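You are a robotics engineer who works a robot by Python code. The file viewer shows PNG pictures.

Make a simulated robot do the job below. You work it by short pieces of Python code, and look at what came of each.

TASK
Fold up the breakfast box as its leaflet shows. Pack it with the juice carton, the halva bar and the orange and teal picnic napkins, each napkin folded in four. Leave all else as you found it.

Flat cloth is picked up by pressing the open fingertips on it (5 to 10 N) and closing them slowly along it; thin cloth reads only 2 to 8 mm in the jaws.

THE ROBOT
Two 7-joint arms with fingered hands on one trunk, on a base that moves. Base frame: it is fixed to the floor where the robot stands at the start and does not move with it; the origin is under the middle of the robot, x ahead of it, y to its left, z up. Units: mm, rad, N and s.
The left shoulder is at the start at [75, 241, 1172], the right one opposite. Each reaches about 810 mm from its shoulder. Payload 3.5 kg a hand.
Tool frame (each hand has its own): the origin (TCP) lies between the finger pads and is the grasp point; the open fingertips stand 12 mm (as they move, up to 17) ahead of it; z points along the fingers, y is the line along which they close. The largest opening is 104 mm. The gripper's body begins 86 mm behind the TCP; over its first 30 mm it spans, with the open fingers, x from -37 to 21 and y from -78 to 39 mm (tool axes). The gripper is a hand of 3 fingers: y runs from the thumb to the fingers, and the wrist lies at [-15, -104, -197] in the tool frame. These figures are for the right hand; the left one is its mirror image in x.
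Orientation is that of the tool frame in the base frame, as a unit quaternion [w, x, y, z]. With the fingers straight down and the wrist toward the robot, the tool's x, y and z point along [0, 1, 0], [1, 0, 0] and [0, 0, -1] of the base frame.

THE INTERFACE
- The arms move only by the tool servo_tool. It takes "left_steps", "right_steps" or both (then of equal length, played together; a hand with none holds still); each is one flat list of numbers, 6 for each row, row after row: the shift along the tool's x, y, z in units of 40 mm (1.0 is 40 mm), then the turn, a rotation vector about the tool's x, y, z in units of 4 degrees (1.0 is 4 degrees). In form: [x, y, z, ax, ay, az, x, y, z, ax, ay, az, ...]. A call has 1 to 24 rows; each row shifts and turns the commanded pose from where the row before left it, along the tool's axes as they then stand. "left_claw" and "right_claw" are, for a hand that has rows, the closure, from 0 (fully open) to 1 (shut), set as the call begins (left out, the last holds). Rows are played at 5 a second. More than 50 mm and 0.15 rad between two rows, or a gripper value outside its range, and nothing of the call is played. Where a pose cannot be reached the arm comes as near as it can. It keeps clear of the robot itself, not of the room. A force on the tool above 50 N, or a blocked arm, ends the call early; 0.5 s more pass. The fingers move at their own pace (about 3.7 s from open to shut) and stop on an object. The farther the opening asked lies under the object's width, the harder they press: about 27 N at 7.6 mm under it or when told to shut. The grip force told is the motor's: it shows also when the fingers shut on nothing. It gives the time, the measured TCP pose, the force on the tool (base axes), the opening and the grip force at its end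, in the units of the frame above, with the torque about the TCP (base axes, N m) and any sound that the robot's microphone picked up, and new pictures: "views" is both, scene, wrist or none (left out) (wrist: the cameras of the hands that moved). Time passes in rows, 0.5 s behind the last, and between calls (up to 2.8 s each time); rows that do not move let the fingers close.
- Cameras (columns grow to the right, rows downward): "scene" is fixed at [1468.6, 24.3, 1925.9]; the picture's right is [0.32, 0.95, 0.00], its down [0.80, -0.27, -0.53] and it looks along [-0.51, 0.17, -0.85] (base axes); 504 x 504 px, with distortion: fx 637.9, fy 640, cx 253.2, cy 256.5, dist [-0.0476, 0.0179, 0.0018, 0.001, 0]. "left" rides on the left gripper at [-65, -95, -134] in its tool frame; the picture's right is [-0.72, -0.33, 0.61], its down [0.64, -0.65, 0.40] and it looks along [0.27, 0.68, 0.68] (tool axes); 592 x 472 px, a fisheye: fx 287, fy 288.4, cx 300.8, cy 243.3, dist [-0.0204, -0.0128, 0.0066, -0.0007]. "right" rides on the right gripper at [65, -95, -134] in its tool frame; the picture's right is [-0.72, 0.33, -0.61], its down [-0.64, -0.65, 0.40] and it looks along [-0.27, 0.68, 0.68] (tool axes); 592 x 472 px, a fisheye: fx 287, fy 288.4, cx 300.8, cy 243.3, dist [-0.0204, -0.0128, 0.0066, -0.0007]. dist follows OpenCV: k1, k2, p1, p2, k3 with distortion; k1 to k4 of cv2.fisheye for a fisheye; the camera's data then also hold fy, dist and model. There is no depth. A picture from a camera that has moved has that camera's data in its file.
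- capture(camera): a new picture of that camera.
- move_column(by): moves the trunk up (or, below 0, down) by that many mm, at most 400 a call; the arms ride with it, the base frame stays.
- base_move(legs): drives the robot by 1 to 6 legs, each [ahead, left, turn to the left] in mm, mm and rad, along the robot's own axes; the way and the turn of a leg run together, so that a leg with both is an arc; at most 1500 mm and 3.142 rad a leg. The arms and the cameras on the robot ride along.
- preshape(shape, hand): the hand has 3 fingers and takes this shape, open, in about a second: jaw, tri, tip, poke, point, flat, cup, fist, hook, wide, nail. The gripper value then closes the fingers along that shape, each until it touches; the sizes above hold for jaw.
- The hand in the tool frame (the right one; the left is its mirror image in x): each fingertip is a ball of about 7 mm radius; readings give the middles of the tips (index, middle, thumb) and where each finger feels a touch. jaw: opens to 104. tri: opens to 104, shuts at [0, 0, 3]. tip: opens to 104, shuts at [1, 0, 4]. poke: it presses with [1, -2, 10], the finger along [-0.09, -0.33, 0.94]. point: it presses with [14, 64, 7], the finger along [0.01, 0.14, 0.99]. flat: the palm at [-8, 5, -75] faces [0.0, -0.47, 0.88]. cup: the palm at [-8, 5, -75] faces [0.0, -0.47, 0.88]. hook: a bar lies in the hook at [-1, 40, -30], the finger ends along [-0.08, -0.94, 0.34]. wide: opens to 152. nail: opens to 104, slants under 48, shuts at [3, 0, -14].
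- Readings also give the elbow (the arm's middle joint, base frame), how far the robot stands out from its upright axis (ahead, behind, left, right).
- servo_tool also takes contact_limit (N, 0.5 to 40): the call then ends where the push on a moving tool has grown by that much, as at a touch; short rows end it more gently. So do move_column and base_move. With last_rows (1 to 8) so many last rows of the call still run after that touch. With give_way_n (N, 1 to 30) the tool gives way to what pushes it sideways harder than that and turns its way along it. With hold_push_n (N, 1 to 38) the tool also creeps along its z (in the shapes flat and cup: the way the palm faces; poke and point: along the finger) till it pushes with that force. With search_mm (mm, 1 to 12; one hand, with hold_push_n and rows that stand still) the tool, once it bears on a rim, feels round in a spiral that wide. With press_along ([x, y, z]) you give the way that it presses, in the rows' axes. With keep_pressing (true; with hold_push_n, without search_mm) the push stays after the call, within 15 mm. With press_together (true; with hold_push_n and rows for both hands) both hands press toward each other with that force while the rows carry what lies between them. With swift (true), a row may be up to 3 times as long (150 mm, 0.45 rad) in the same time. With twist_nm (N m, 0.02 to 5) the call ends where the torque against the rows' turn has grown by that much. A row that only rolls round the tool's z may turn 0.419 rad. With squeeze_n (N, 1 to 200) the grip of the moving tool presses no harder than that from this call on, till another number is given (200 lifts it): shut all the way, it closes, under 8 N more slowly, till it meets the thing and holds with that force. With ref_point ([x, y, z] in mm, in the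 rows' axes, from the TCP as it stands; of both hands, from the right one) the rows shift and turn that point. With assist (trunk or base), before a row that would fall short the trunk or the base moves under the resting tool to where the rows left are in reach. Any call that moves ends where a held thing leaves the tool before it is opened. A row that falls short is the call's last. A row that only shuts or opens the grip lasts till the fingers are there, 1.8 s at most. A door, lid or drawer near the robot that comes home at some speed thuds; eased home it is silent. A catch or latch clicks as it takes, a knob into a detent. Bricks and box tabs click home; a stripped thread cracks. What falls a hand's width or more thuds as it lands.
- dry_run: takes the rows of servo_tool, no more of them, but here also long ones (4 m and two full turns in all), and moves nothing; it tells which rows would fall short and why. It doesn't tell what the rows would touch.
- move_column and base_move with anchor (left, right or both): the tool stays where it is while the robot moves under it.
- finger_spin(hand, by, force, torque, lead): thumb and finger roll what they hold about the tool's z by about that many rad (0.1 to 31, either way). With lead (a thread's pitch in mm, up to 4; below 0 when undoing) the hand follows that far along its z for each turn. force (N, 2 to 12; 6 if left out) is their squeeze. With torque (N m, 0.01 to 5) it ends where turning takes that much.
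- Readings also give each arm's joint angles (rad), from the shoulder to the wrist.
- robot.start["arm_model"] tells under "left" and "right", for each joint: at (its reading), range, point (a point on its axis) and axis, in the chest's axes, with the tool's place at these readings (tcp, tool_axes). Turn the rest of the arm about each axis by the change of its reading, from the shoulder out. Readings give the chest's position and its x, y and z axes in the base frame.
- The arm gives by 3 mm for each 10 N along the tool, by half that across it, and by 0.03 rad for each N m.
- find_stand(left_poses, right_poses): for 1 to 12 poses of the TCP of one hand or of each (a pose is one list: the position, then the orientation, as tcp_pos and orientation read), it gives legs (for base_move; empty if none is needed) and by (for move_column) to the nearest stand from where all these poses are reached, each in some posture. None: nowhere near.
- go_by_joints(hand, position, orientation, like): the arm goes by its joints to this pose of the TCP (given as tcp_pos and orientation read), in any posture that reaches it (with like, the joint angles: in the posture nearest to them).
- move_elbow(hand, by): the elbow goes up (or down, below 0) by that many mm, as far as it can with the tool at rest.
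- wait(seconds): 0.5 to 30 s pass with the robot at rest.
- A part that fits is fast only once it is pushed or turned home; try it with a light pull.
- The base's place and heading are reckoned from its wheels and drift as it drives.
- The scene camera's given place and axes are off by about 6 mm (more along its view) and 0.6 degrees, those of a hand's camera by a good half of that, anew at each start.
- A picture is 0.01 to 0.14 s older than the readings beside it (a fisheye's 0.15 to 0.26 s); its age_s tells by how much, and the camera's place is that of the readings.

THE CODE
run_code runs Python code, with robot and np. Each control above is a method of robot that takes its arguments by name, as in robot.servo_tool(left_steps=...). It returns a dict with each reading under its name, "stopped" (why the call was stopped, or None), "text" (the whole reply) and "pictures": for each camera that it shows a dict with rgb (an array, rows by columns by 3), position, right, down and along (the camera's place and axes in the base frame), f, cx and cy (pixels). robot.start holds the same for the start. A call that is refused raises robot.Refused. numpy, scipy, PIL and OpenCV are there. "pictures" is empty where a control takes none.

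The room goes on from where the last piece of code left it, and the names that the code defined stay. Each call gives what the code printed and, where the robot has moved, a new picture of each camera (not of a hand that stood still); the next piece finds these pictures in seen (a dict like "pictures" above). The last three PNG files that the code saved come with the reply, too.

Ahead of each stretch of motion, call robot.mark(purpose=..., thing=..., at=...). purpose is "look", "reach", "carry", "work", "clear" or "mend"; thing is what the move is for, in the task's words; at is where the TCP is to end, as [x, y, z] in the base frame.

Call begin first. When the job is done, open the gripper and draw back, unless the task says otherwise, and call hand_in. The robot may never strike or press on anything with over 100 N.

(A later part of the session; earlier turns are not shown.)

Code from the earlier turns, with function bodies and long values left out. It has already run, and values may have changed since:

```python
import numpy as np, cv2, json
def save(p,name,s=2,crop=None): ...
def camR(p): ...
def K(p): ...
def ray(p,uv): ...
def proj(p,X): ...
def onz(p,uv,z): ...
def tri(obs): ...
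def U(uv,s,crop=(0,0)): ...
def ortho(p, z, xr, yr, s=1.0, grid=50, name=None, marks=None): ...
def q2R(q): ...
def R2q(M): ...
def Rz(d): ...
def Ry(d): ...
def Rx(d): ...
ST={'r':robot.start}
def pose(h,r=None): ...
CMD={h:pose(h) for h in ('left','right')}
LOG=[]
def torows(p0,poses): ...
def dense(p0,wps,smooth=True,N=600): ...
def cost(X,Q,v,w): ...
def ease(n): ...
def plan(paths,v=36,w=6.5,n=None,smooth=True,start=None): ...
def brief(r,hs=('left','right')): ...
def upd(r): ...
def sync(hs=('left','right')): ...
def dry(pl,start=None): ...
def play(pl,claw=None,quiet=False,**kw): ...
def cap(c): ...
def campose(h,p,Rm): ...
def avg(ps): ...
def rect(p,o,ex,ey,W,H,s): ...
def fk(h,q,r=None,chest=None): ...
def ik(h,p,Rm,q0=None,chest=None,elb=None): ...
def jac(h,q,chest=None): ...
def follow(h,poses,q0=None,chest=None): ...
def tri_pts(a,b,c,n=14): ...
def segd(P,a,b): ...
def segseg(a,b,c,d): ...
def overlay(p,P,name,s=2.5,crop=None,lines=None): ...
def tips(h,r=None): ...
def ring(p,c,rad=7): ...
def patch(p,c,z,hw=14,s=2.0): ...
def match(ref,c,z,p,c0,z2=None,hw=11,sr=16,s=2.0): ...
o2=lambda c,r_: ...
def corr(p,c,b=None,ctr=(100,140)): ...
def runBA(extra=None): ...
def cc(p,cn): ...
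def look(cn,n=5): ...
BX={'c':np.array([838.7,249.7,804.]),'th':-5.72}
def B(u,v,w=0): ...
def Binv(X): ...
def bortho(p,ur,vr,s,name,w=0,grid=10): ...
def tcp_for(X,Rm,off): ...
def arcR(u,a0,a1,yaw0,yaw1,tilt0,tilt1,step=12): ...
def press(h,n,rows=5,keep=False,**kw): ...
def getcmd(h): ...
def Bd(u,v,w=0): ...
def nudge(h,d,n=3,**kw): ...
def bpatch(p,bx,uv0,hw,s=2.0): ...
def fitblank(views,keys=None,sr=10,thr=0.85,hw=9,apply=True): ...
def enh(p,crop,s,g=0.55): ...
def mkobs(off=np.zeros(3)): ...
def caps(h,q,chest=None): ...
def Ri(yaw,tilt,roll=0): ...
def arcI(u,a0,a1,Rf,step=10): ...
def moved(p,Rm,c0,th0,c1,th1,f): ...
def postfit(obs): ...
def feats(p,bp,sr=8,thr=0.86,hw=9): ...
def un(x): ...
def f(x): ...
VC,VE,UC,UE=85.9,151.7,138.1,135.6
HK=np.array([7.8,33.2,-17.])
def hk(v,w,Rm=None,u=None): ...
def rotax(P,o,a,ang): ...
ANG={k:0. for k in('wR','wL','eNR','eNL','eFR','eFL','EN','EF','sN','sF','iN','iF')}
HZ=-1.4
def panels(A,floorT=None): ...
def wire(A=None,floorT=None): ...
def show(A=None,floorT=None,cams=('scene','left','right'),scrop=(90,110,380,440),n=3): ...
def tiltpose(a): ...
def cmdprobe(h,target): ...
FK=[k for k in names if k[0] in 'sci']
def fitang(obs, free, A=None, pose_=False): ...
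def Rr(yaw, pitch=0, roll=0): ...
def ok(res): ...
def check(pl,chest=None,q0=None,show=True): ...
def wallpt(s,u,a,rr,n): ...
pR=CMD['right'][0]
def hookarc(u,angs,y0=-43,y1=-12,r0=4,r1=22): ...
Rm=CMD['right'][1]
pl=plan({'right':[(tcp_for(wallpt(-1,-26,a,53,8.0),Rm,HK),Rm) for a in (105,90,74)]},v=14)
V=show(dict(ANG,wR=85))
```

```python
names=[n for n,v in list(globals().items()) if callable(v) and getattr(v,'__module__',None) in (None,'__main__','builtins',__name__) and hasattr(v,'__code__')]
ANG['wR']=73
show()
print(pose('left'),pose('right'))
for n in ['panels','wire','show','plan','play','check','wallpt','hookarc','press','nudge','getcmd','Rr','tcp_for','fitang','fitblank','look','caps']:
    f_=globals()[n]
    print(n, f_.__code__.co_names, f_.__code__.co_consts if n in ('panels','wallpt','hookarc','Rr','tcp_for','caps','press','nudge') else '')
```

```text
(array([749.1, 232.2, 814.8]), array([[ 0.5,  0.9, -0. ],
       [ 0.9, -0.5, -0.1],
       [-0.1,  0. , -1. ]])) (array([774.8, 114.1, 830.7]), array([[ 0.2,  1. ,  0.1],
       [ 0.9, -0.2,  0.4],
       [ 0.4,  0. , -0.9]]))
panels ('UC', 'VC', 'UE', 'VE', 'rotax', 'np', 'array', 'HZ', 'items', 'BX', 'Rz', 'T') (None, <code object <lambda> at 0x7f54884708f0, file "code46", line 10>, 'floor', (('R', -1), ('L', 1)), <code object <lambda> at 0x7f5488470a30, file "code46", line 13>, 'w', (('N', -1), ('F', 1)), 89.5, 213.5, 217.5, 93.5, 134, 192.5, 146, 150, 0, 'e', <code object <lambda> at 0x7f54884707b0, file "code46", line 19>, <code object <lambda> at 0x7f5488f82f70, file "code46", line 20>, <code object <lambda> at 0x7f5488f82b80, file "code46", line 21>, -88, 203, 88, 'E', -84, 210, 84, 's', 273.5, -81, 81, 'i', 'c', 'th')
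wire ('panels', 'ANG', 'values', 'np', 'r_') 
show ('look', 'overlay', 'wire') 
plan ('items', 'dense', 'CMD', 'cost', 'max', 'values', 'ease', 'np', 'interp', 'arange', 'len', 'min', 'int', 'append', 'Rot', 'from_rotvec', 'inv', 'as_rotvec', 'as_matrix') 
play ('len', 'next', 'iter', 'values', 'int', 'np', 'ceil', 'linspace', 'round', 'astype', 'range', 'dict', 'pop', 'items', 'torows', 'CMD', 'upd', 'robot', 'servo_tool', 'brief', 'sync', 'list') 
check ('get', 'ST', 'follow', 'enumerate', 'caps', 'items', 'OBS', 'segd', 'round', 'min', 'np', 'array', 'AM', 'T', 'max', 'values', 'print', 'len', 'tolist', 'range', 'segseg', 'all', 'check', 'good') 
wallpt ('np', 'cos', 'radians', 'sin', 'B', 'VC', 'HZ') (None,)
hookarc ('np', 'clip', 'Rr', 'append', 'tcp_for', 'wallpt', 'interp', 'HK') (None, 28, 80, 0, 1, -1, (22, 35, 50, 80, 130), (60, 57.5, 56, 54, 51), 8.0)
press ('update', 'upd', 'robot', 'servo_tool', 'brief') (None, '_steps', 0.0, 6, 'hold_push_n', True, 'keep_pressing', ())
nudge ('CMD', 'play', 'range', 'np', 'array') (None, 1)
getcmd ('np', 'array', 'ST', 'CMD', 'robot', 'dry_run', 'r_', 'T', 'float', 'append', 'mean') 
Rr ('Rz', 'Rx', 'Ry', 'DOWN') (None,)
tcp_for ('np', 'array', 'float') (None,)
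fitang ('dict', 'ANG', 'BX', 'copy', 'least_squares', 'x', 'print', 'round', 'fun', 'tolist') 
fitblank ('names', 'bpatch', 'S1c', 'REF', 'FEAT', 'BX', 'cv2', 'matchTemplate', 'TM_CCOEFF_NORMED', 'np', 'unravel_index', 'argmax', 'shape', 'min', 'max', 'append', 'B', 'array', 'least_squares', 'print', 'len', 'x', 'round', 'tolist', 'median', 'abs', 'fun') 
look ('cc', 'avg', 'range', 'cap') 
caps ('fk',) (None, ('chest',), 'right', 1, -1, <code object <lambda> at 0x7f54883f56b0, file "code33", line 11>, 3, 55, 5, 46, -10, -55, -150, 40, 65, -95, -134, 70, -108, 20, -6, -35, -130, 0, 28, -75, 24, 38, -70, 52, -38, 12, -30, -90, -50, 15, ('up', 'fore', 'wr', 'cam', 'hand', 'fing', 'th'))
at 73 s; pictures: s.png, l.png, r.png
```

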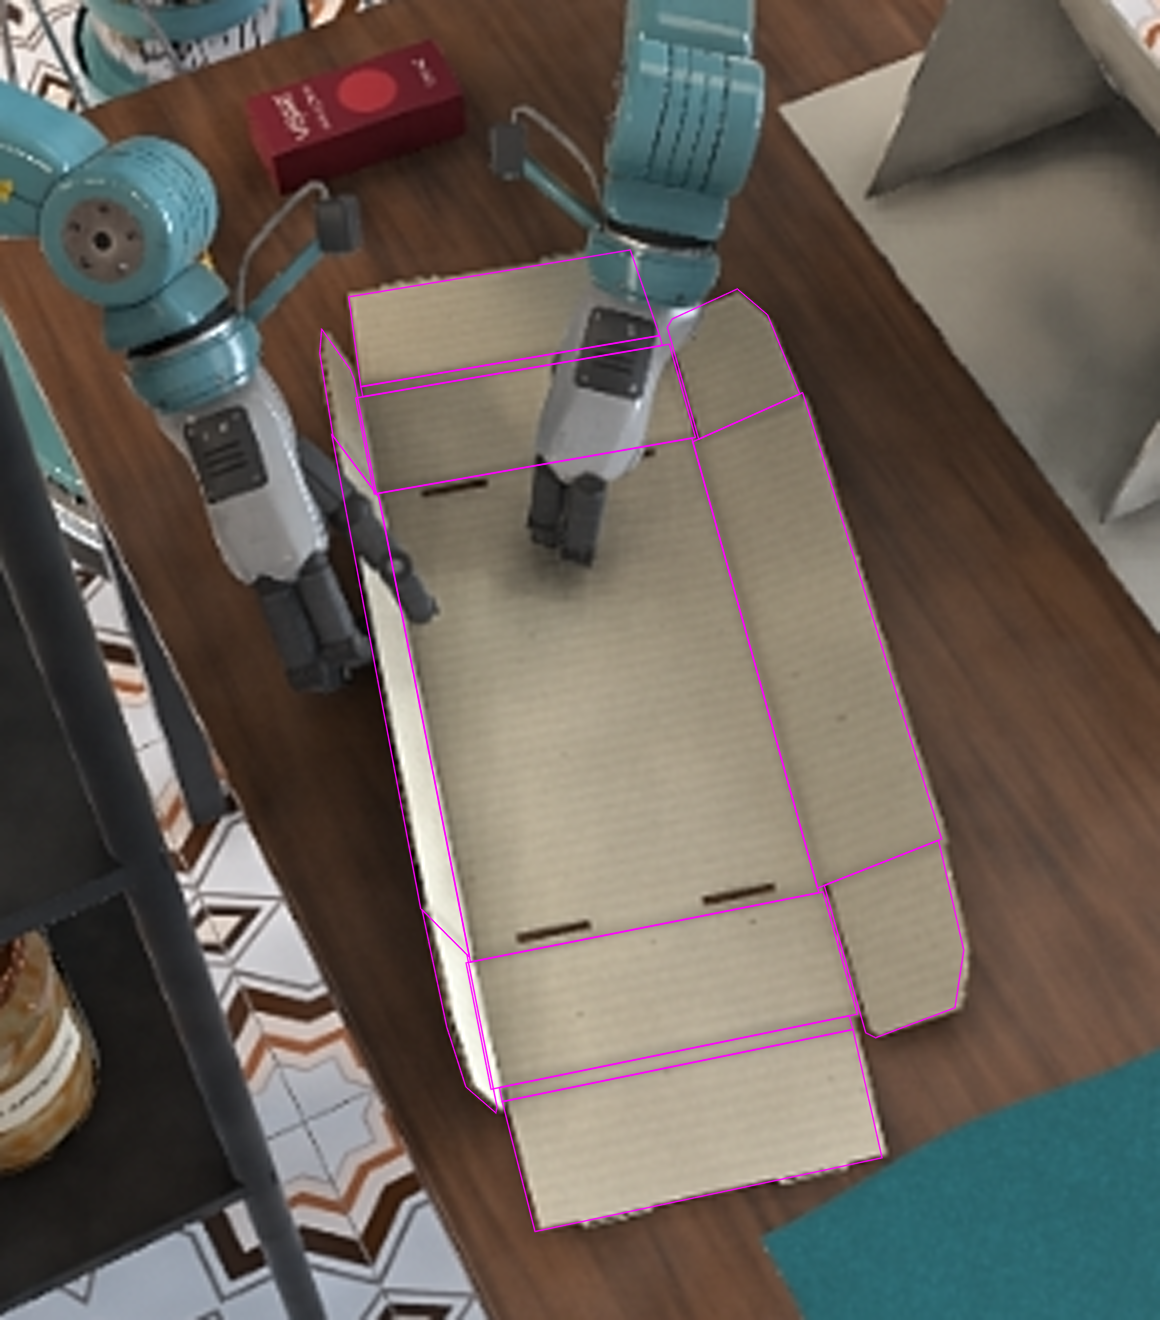

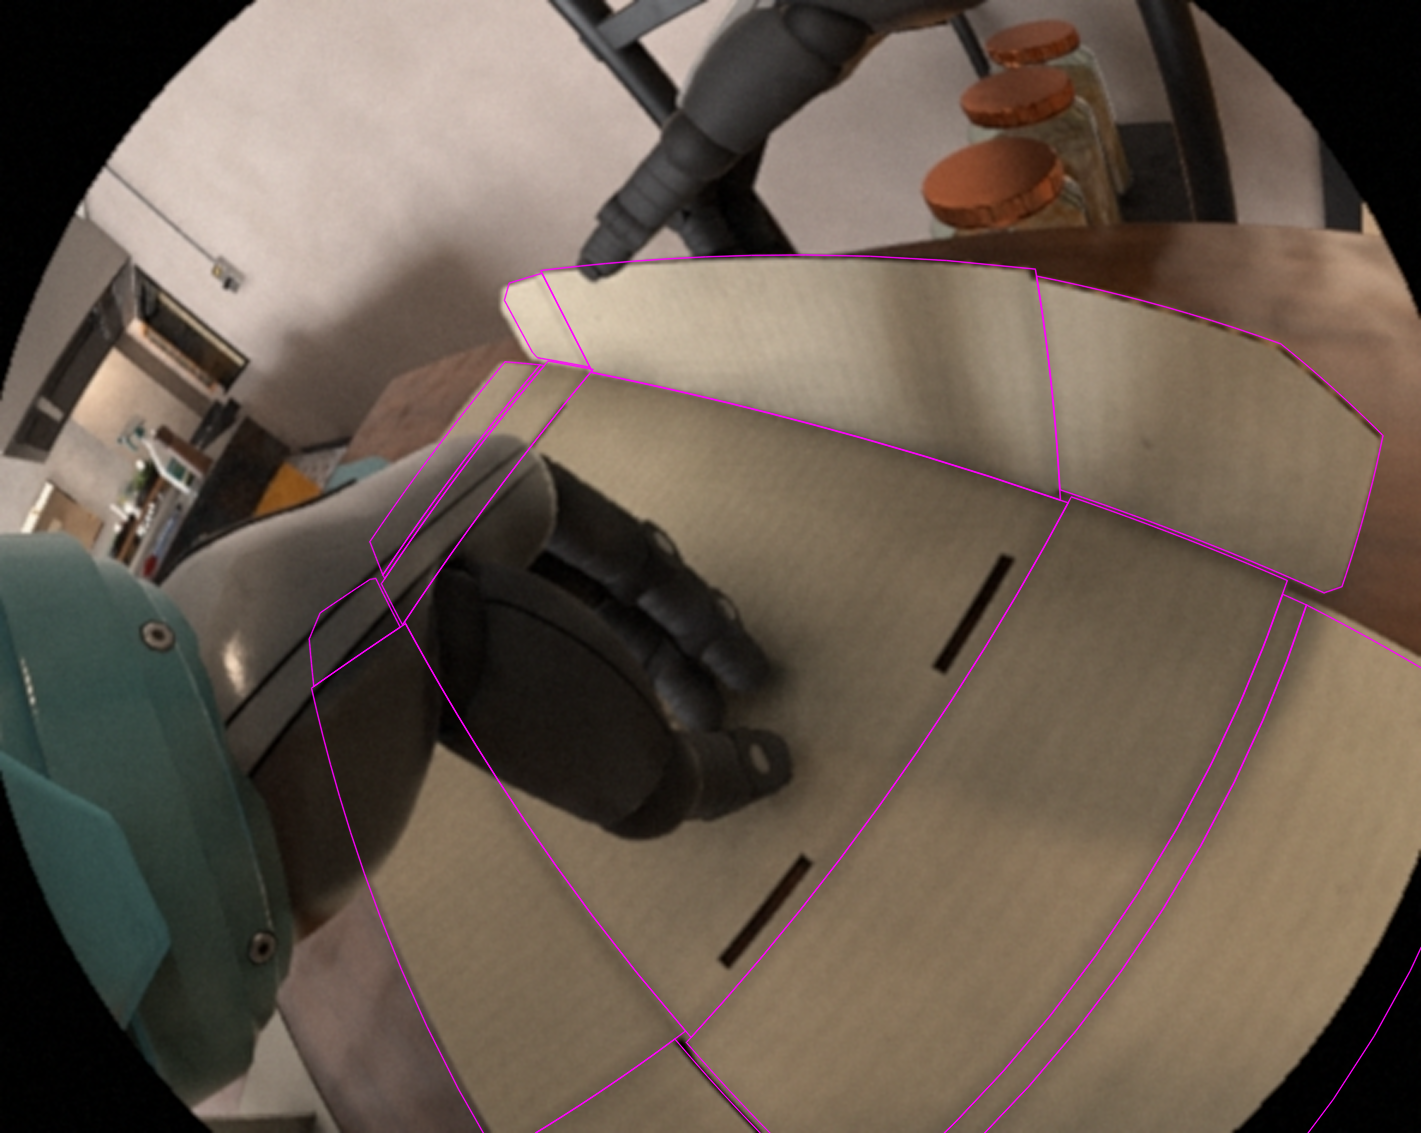

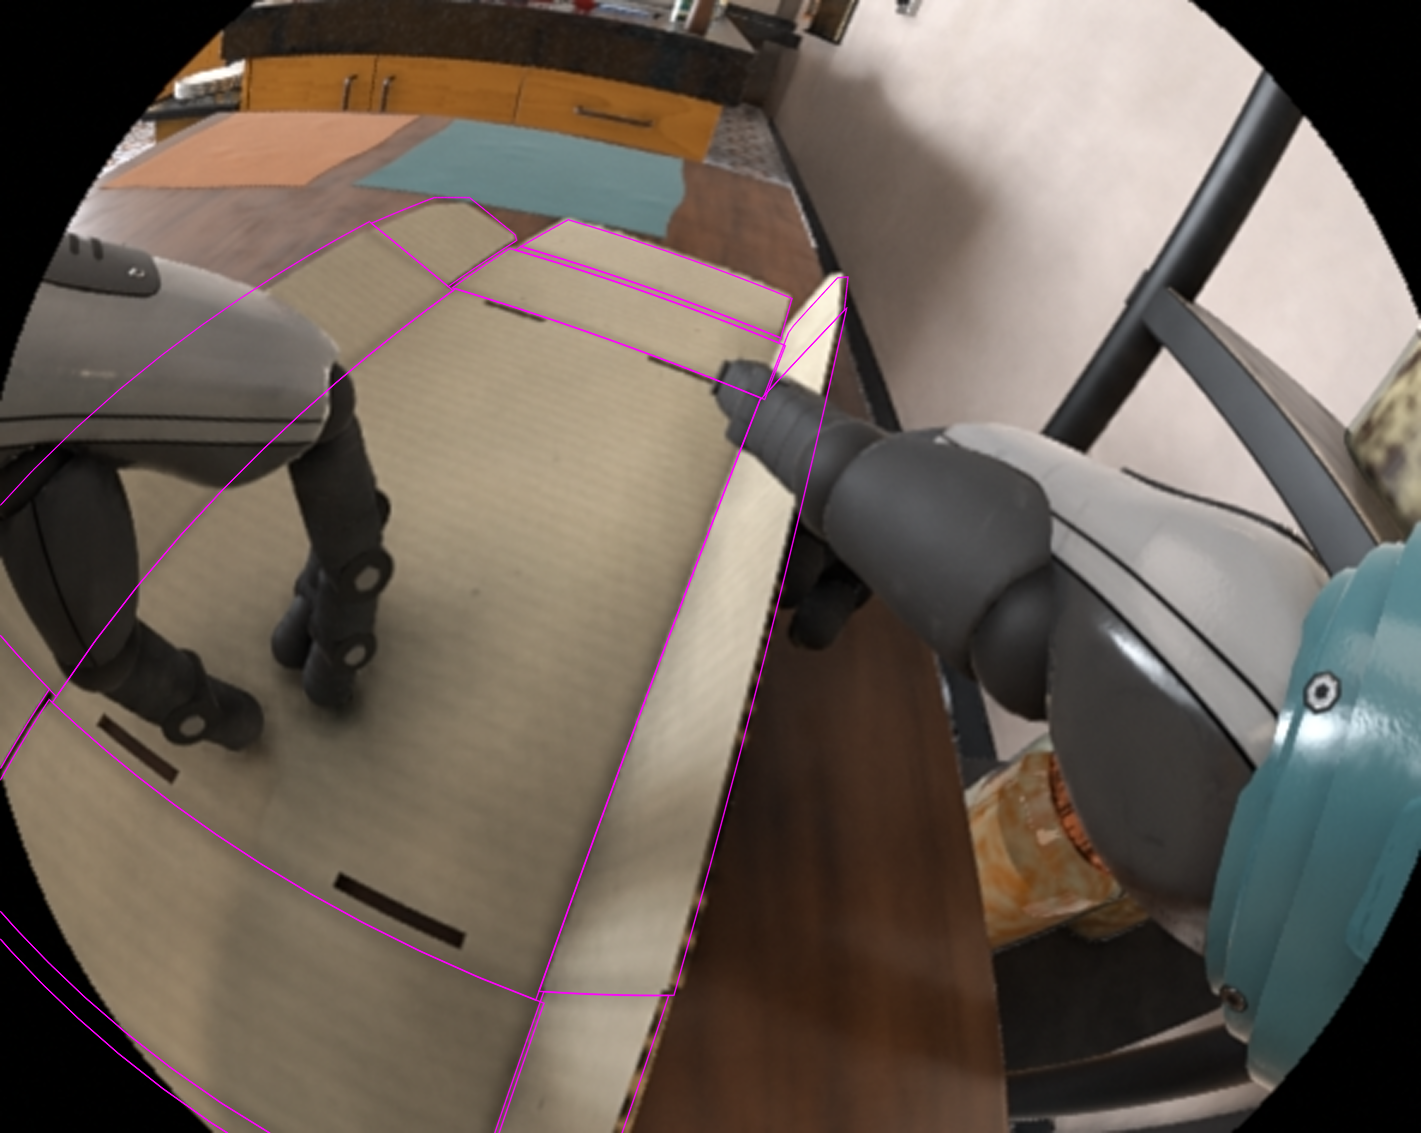

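```python
print(HZ,HK); print(LOG[-12:])
print(tips('right'),tips('left'))
print(ST.keys())
print({k:ST[k] for k in ST if k in('right',)})
HM=np.array([-10.6,37.3,-10.8])
def mir(h,o):
    o=np.array(o,float).copy()
    if h=='left': o[...,0]*=-1
    return o
def wallpose(h,s,u,a,rr,Rm,balls,n=8.2):
    X=wallpt(s,u,a,rr,n); nv=wallpt(s,u,a,rr,n+1)-X
    p=X-Rm@balls[0]
    d=min((p+Rm@b-X)@nv for b in balls)
    return p-d*nv
angs=[85,100,115,128,138,148]
rolls=[22,22,22,20,18,16]
wp=[]
for a,ro in zip(angs,rolls):
    Rm=Rr(-12,0,ro)
    wp.append((wallpose('right',-1,-26,a,np.interp(a,[74,120,148],[54,53,55]),Rm,[HK,HM]),Rm))
print(np.array([w[0] for w in wp]))
pl=plan({'right':wp},v=14,w=4)
check(pl)
```

```text
6]\nright_wrist_torque: [0.19, 0.25, -0.01]\nright_width: 39.7\nright_grasp_force: 0.0\nright_shape: hook\nright_fingertips: [[7.6, 32.8, -17.5], [-10.6, 37.3, -10.8], [49.6, 48.1, -42.0]]\nright_touch: [[10.9, 38.7, -23.0], -, -]\nright_joint angles: [1.391, -0.257, -1.613, 0.328, 0.745, -1.157, 1.625]\nright_elbow: [446.0, 7.0, 1079.0]\nleft joints allow a turn about the tool's z of: [0.524, -0.524]\ntrunk travel left (down, up): [-270.0, 485.0]\nrobot x, y, heading: [100.6, 140.2, 0.001]\nstands out: [750.0, 240.0, 330.0, 300.0]\nchest position: [155.2, 142.5, 1176.2]\nchest axes: [[0.9886, 0.0013, -0.1505], [-0.0012, 1.0, 0.0004], [0.1505, -0.0002, 0.9886]]", 'time_s': 67.8, 'left_tcp_pos': [748.0, 232.7, 814.9], 'left_orientation': [0.031, 0.865, 0.498, -0.048], 'left_wrist_force': [-7.6, 3.4, 28.2], 'left_mean force': [-6.12, 2.6, 25.46], 'left_still pressing with': 28, 'left_wrist_torque': [0.23, 0.14, 0.01], 'left_width': 10.2, 'left_grasp_force': 0.0, 'left_shape': 'jaw', 'left_fingertips': [[-6.4, 13.5, 4.5], [11.3, 11.3, 2.4], [0.9, -14.8, 4.5]],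 'left_touch': [None, [14.6, 9.2, 10.9], [5.6, -16.4, 11.8]], 'left_joint angles': [0.962, 0.113, -0.487, 1.047, 0.641, -1.126, -0.159], 'left_elbow': [412.0, 405.0, 983.0], 'right_tcp_pos': [773.4, 87.9, 800.0], 'right_orientation': [-0.017, 0.915, 0.401, 0.033], 'right_wrist_force': [3.0, -2.9, -5.3], 'right_mean force': [3.14, -2.86, -5.66], 'right_wrist_torque': [0.19, 0.25, -0.01], 'right_width': 39.7, 'right_grasp_force': 0.0, 'right_shape': 'hook', 'right_fingertips': [[7.6, 32.8, -17.5], [-10.6, 37.3, -10.8], [49.6, 48.1, -42.0]], 'right_touch': [[10.9, 38.7, -23.0], None, None], 'right_joint angles': [1.391, -0.257, -1.613, 0.328, 0.745, -1.157, 1.625], 'right_elbow': [446.0, 7.0, 1079.0], "left joints allow a turn about the tool's z of": [0.524, -0.524], 'trunk travel left (down, up)': [-270.0, 485.0], 'robot x, y, heading': [100.6, 140.2, 0.001], 'stands out': [750.0, 240.0, 330.0, 300.0], 'chest position': [155.2, 142.5, 1176.2], 'chest axes': [[0.9886, 0.0013, -0.1505], [-0.0012, 1.0, 0.0004], [0.1505, -0.0002, 0.9886]]}, {'stopped': None, 'text': "time_s: 70.7\nleft_tcp_pos: [748.6, 233.1, 814.7]\nleft_orientation: [0.035, 0.865, 0.499, -0.042]\nleft_wrist_force: [-5.0, 4.2, 25.1]\nleft_still pressing with: 28\nleft_wrist_torque: [0.22, -0.31, 0.1]\nleft_width: 11.2\nleft_grasp_force: 0.0\nleft_shape: jaw\nleft_fingertips: [[-6.4, 13.5, 4.5], [11.3, 11.3, 2.4], [-0.7, -11.9, 3.1]]\nleft_touch: [-, [14.9, 9.5, 11.0], [4.7, -14.1, 11.1]]\nleft_joint angles: [0.953, 0.117, -0.485, 1.058, 0.637, -1.114, -0.159]\nleft_elbow: [410.0, 406.0, 981.0]\nright_tcp_pos: [778.5, 154.0, 831.9]\nright_orientation: [-0.117, 0.765, 0.614, 0.153]\nright_wrist_force: [-1.5, -5.0, 1.3]\nright_wrist_torque: [0.07, -0.06, -0.1]\nright_width: 39.1\nright_grasp_force: 0.1\nright_shape: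 hook\nright_fingertips: [[8.0, 31.6, -17.3], [-10.6, 37.3, -10.8], [49.6, 48.1, -42.0]]\nright_touch: [[12.3, 26.1, -11.0], -, -]\nright_joint angles: [1.382, 0.099, -1.555, 0.948, 0.719, -0.812, 1.513]\nright_elbow: [463.0, -99.0, 1072.0]\nright joints allow a turn about the tool's z of: [0.524, -0.524]\ntrunk travel left (down, up): [-270.0, 485.0]\nrobot x, y, heading: [100.6, 140.2, 0.001]\nstands out: [750.0, 240.0, 330.0, 310.0]\nchest position: [154.7, 142.5, 1176.2]\nchest axes: [[0.9887, 0.0012, -0.15], [-0.0011, 1.0, 0.0004], [0.15, -0.0002, 0.9887]]", 'time_s': 70.7, 'left_tcp_pos': [748.6, 233.1, 814.7], 'left_orientation': [0.035, 0.865, 0.499, -0.042], 'left_wrist_force': [-5.0, 4.2, 25.1], 'left_still pressing with': 28, 'left_wrist_torque': [0.22, -0.31, 0.1], 'left_width': 11.2, 'left_grasp_force': 0.0, 'left_shape': 'jaw', 'left_fingertips': [[-6.4, 13.5, 4.5], [11.3, 11.3, 2.4], [-0.7, -11.9, 3.1]], 'left_touch': [None, [14.9, 9.5, 11.0], [4.7, -14.1, 11.1]], 'left_joint angles': [0.953, 0.117, -0.485, 1.058, 0.637, -1.114, -0.159], 'left_elbow': [410.0, 406.0, 981.0], 'right_tcp_pos': [778.5, 154.0, 831.9], 'right_orientation': [-0.117, 0.765, 0.614, 0.153], 'right_wrist_force': [-1.5, -5.0, 1.3], 'right_wrist_torque': [0.07, -0.06, -0.1], 'right_width': 39.1, 'right_grasp_force': 0.1, 'right_shape': 'hook', 'right_fingertips': [[8.0, 31.6, -17.3], [-10.6, 37.3, -10.8], [49.6, 48.1, -42.0]], 'right_touch': [[12.3, 26.1, -11.0], None, None], 'right_joint angles': [1.382, 0.099, -1.555, 0.948, 0.719, -0.812, 1.513], 'right_elbow': [463.0, -99.0, 1072.0], "right joints allow a turn about the tool's z of": [0.524, -0.524], 'trunk travel left (down, up)': [-270.0, 485.0], 'robot x, y, heading': [100.6, 140.2, 0.001], 'stands out': [750.0, 240.0, 330.0, 310.0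], 'chest position': [154.7, 142.5, 1176.2], 'chest axes': [[0.9887, 0.0012, -0.15], [-0.0011, 1.0, 0.0004], [0.15, -0.0002, 0.9887]]}, {'stopped': None, 'text': "time_s: 72.9\nleft_tcp_pos: [749.1, 232.2, 814.8]\nleft_orientation: [0.037, 0.864, 0.5, -0.042]\nleft_wrist_force: [-5.8, 3.6, 29.1]\nleft_still pressing with: 28\nleft_wrist_torque: [0.24, -0.08, 0.11]\nleft_width: 13.0\nleft_grasp_force: 4.9\nleft_shape: jaw\nleft_fingertips: [[-6.4, 13.5, 4.5], [11.4, 11.6, 2.2], [-0.4, -13.4, 2.3]]\nleft_touch: [-, [14.8, 9.3, 10.9], [3.8, -15.8, 11.3]]\nleft_joint angles: [0.953, 0.115, -0.485, 1.059, 0.634, -1.11, -0.155]\nleft_elbow: [411.0, 405.0, 981.0]\nright_tcp_pos: [774.8, 114.1, 830.7]\nright_orientation: [-0.119, 0.764, 0.616, 0.153]\nright_wrist_force: [-0.5, -0.7, 0.2]\nright_wrist_torque: [-0.05, -0.02, -0.06]\nright_width: 39.4\nright_grasp_force: 0.1\nright_shape: hook\nright_fingertips: [[6.6, 32.4, -17.2], [-10.6, 37.3, -10.8], [49.6, 48.1, -42.0]]\nright_touch: [[14.2, 31.5, -16.4], -, -]\nright_joint angles: [1.391, 0.234, -1.576, 1.079, 0.733, -0.798, 1.517]\nright_elbow: [461.0, -139.0, 1074.0]\nright joints allow a turn about the tool's z of: [0.873, -0.524]\ntrunk travel left (down, up): [-270.0, 485.0]\nrobot x, y, heading: [100.6, 140.2, 0.001]\nstands out: [740.0, 240.0, 330.0, 350.0]\nchest position: [154.5, 142.7, 1175.8]\nchest axes: [[0.9887, 0.0012, -0.1501], [-0.0012, 1.0, 0.0002], [0.1501, 0.0, 0.9887]]", 'time_s': 72.9, 'left_tcp_pos': [749.1, 232.2, 814.8], 'left_orientation': [0.037, 0.864, 0.5, -0.042], 'left_wrist_force': [-5.8, 3.6, 29.1], 'left_still pressing with': 28, 'left_wrist_torque': [0.24, -0.08, 0.11], 'left_width': 13.0, 'left_grasp_force': 4.9, 'left_shape': 'jaw', 'left_fingertips': [[-6.4, 13.5, 4.5], [11.4, 11.6, 2.2],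 [-0.4, -13.4, 2.3]], 'left_touch': [None, [14.8, 9.3, 10.9], [3.8, -15.8, 11.3]], 'left_joint angles': [0.953, 0.115, -0.485, 1.059, 0.634, -1.11, -0.155], 'left_elbow': [411.0, 405.0, 981.0], 'right_tcp_pos': [774.8, 114.1, 830.7], 'right_orientation': [-0.119, 0.764, 0.616, 0.153], 'right_wrist_force': [-0.5, -0.7, 0.2], 'right_wrist_torque': [-0.05, -0.02, -0.06], 'right_width': 39.4, 'right_grasp_force': 0.1, 'right_shape': 'hook', 'right_fingertips': [[6.6, 32.4, -17.2], [-10.6, 37.3, -10.8], [49.6, 48.1, -42.0]], 'right_touch': [[14.2, 31.5, -16.4], None, None], 'right_joint angles': [1.391, 0.234, -1.576, 1.079, 0.733, -0.798, 1.517], 'right_elbow': [461.0, -139.0, 1074.0], "right joints allow a turn about the tool's z of": [0.873, -0.524], 'trunk travel left (down, up)': [-270.0, 485.0], 'robot x, y, heading': [100.6, 140.2, 0.001], 'stands out': [740.0, 240.0, 330.0, 350.0], 'chest position': [154.5, 142.7, 1175.8], 'chest axes': [[0.9887, 0.0012, -0.1501], [-0.0012, 1.0, 0.0002], [0.1501, 0.0, 0.9887]]}]
[[806.2 106.8 849.3]
 [808.2  92.6 836.9]
 [827.8 133.1 888.7]] [[757.5 219.5 811.3]
 [764.7 236.  811.6]
 [737.2 238.3 812.3]]
dict_keys(['r'])
{}
[[775.  123.2 835.6]
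 [776.5 137.2 836.8]
 [778.  150.9 834.3]
 [779.1 161.7 830. ]
 [779.9 169.4 825.2]
 [780.5 175.8 819.6]]
right n 7 err 0.0 {'stand': (266, 'cam', 6), 'shelf': (47, 'fore', 0), 'table': (120, 'wr', 6)} el [ 457.3  -43.7 1078.1] q [1.4, -0.08, -1.6, 0.69, 0.8, -0.83, 1.39] margin 0.32
 arms apart (6, 'wr', 'cam', 6)
at 73 s; pictures: none, as the robot has not moved
```

```python
for yaw,rend in [(-12,22),(-12,26),(-5,24),(0,24),(-20,24)]:
    wp=[]
    for a in angs:
        Rm=Rr(np.interp(a,[74,148],[-12,yaw]),0,np.interp(a,[74,148],[22,rend]))
        wp.append((wallpose('right',-1,np.interp(a,[74,148],[-26,-22]),a,np.interp(a,[74,120,148],[54,54,60]),Rm,[HK,HM]),Rm))
    pl=plan({'right':wp},v=14,w=4)
    print(yaw,rend); check(pl)
    p,Rm=wp[-1]
    print([Binv(p+Rm@np.array(b)).round(0) for b in (HK,HM,[49.6,48,-42])])
```

```text
-12 22
right n 7 err 0.0 {'stand': (279, 'cam', 6), 'shelf': (47, 'fore', 0), 'table': (118, 'wr', 6)} el [ 458.1  -57.9 1073.5] q [1.38, -0.04, -1.57, 0.74, 0.79, -0.75, 1.43] margin 0.37
 arms apart (16, 'wr', 'cam', 6)
[array([-22., -41.,  40.]), array([-19., -56.,  27.]), array([ -4., -13.,  79.])]
-12 26
right n 7 err 0.0 {'stand': (288, 'cam', 6), 'shelf': (47, 'fore', 0), 'table': (114, 'wr', 6)} el [ 457.8  -71.5 1068.4] q [1.37, 0.01, -1.56, 0.79, 0.77, -0.7, 1.48] margin 0.41
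 arms apart (26, 'cam', 'cam', 6)
[array([-22., -42.,  41.]), array([-19., -56.,  27.]), array([ -5., -17.,  82.])]
-5 24
right n 7 err 0.0 {'stand': (298, 'cam', 6), 'shelf': (46, 'fore', 0), 'table': (116, 'wr', 6)} el [ 459.4  -73.7 1072.2] q [1.38, 0.02, -1.56, 0.75, 0.92, -0.65, 1.23] margin 0.42
 arms apart (31, 'cam', 'cam', 6)
[array([-22., -41.,  40.]), array([-18., -55.,  27.]), array([ -8., -13.,  80.])]
0 24
right n 7 err 0.0 {'stand': (308, 'cam', 6), 'shelf': (45, 'fore', 0), 'table': (117, 'wr', 6)} el [ 459.8  -76.2 1072.8] q [1.38, 0.02, -1.55, 0.72, 1.06, -0.6, 1.03] margin 0.43
 arms apart (40, 'cam', 'cam', 6)
[array([-22., -41.,  41.]), array([-16., -55.,  27.]), array([-10., -12.,  80.])]
-20 24
right n 8 err 0.0 {'stand': (267, 'cam', 7), 'shelf': (48, 'fore', 0), 'table': (116, 'wr', 7)} el [ 455.4  -48.4 1070.3] q [1.37, -0.07, -1.56, 0.74, 0.67, -0.82, 1.65] margin 0.33
 arms apart (4, 'wr', 'cam', 7)
[array([-22., -41.,  40.]), array([-21., -56.,  27.]), array([ -1., -17.,  80.])]
at 73 s; pictures: none, as the robot has not moved
```

```python
def rw(a):
    Rm=Rr(np.interp(a,[74,148],[-12,-5]),0,np.interp(a,[74,148],[22,24]))
    return (wallpose('right',-1,np.interp(a,[74,148],[-26,-22]),a,np.interp(a,[74,120,148],[54,54,60]),Rm,[HK,HM]),Rm)
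wp=[rw(a) for a in angs]
pl=plan({'right':wp},v=14,w=4); check(pl)
if check.good:
    robot.mark(purpose='work',thing='right long wall of the breakfast box',at=wp[-1][0].tolist())
    r=play(pl)
    print(r['right_touch'],r['right_fingertips'])
    pL=look('left',2); A=dict(ANG); A['wR']=148
    overlay(pL,None,'l.png',2.0,lines=wire(A)) if False else None
    show(A,cams=('left',),n=2)
```

```text
right n 7 err 0.0 {'stand': (298, 'cam', 6), 'shelf': (46, 'fore', 0), 'table': (116, 'wr', 6)} el [ 459.4  -73.7 1072.2] q [1.38, 0.02, -1.56, 0.75, 0.92, -0.65, 1.23] margin 0.42
 arms apart (31, 'cam', 'cam', 6)
t=74.8 stopped=None
 left p=[748.7 232.7 813.9] err=[ 2.5 -2.1  7.1]/0.7deg F=[-2.6, 5.1, 26.6] w=13.0 g=2.0 el=[412.0, 404.0, 983.0]
 right p=[788.3 170.9 827.3] err=[ 3.6 -5.7  2.8]/1.0deg F=[-3.9, -10.9, 6.5] w=38.8 g=0.1 el=[462.0, -77.0, 1070.0]
  * left_still pressing with: 28
  * left_touch: [None, [14.9, 6.7, 9.3], [2.9, -14.8, 11.2]]
  * right_touch: [[10.5, 27.3, -10.8], [-7.6, 31.2, -4.9], None]
  * right joints allow a turn about the tool's z of: [0.524, -0.349]
[[10.5, 27.3, -10.8], [-7.6, 31.2, -4.9], None] [[7.6, 32.6, -17.2], [-10.7, 35.4, -12.1], [49.6, 48.1, -42.0]]
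at 75 s; pictures: scene, right, l.png
```

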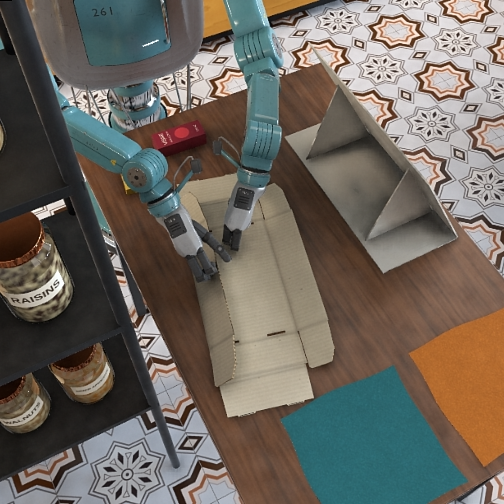

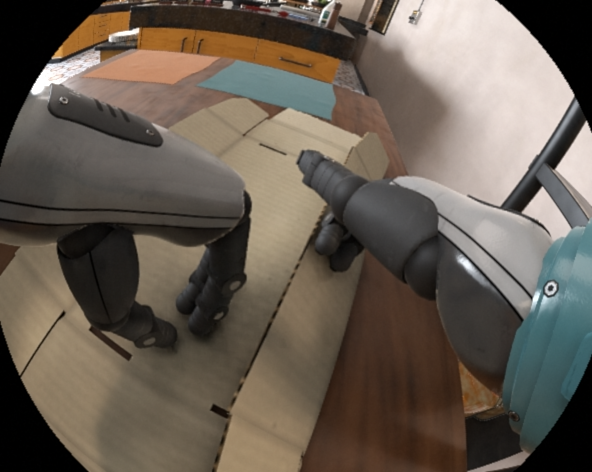

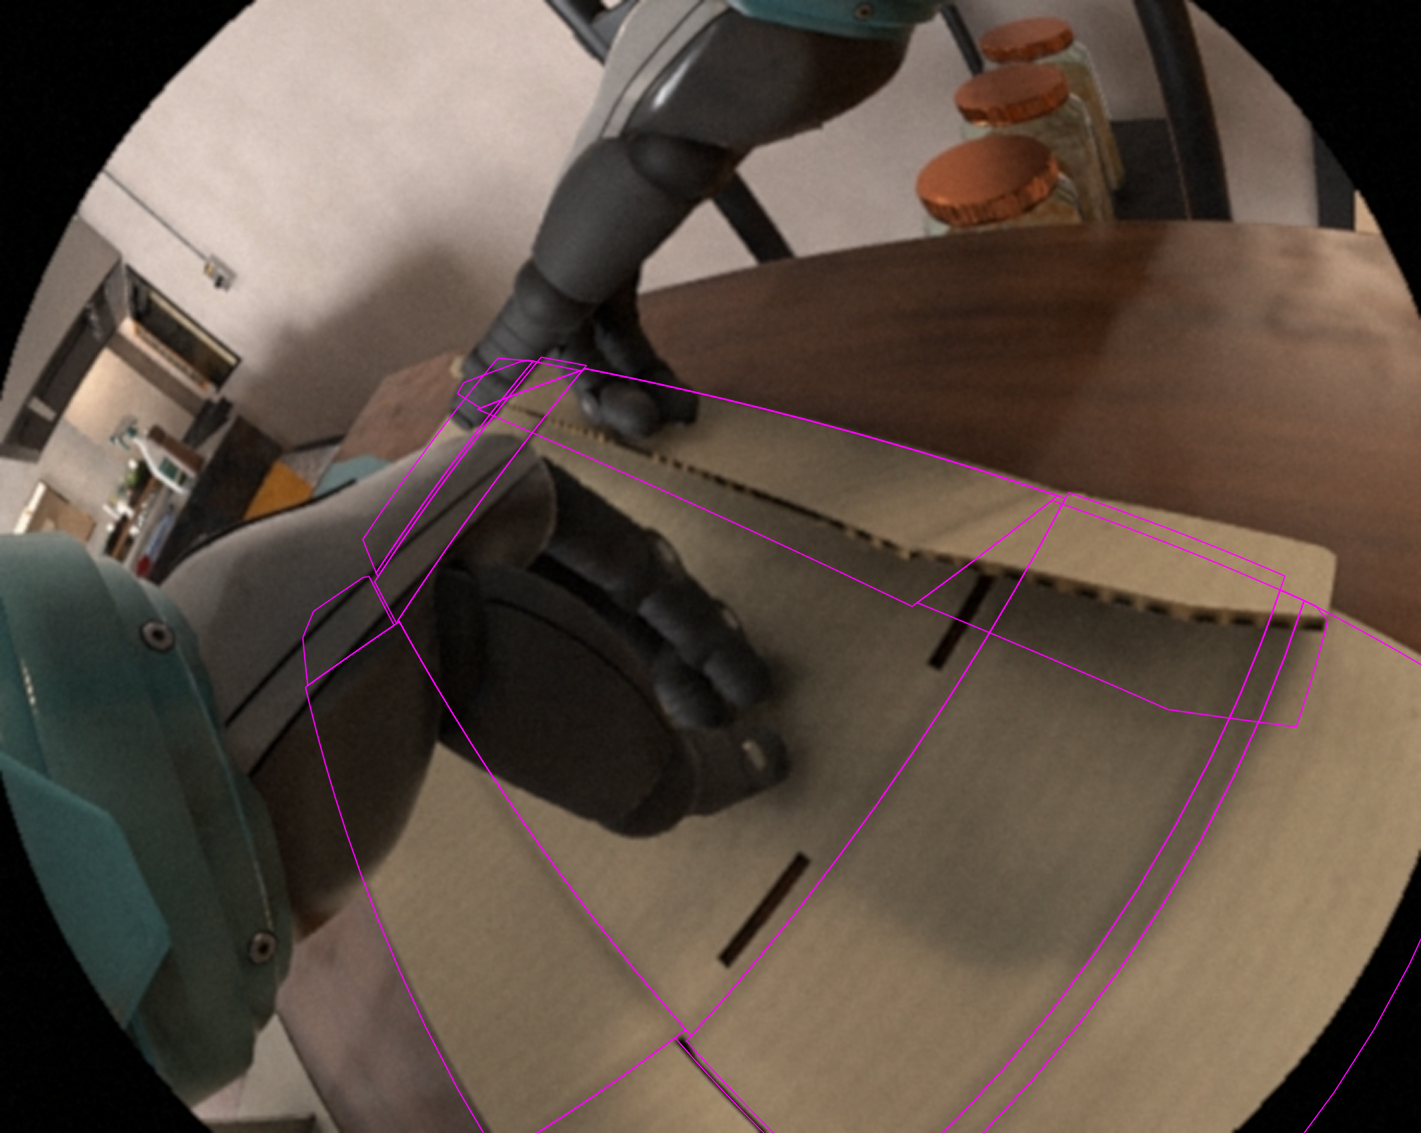

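```python
print(Binv(tips('right')[0]),Binv(tips('right')[1]))
for t in tips('right')[:2]:
    b=Binv(t); dv=b[1]+VC; dw=b[2]-HZ; rr=np.hypot(dv,dw); print(180-np.degrees(np.arctan2(dw,dv))-np.degrees(np.arcsin(8.4/rr)),rr)
Rm=Rr(-5,0,22)
wp=[rw(130),rw(112),rw(96),(tcp_for(B(-24,-95,66),Rm,HK),Rm),(tcp_for(B(-30,-96,96),Rm,HK),Rm)]
pl=plan({'right':wp},v=22,w=4); check(pl)
if check.good:
    robot.mark(purpose='clear',thing='right long wall of the breakfast box',at=wp[-1][0].tolist())
    r=play(pl)
    A=dict(ANG); A['wR']=85
    show(A,n=3)
```

```text
[-18.7 -47.2  43.7] [-15.6 -61.8  31.6]
122.50791875562791 59.4274206083321
114.2364350011993 40.880206482536
right n 7 err 0.0 {'stand': (303, 'cam', 0), 'shelf': (35, 'fore', 4), 'table': (120, 'wr', 0)} el [ 463.3 -151.7 1098.9] q [1.47, 0.27, -1.54, 1.15, 0.9, -0.83, 1.31] margin 0.45
 arms apart (35, 'cam', 'cam', 0)
t=76.7 stopped=None
 left p=[749.  233.  813.6] err=[ 2.8 -1.8  6.8]/0.7deg F=[-4.3, 4.4, 27.8] w=14.3 g=4.1 el=[412.0, 405.0, 983.0]
 right p=[771.8 123.  879.8] err=[ 1.   0.6 -0.3]/0.2deg F=[-0.7, 0.1, -0.3] w=39.7 g=0.0 el=[467.0, -151.0, 1099.0]
  * left_still pressing with: 28
  * left_touch: [None, [14.7, 7.3, 8.9], [4.3, -14.4, 10.2]]
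  * right joints allow a turn about the tool's z of: [0.873, -0.349]
at 77 s; pictures: scene, right, s.png, l.png, r.png
```

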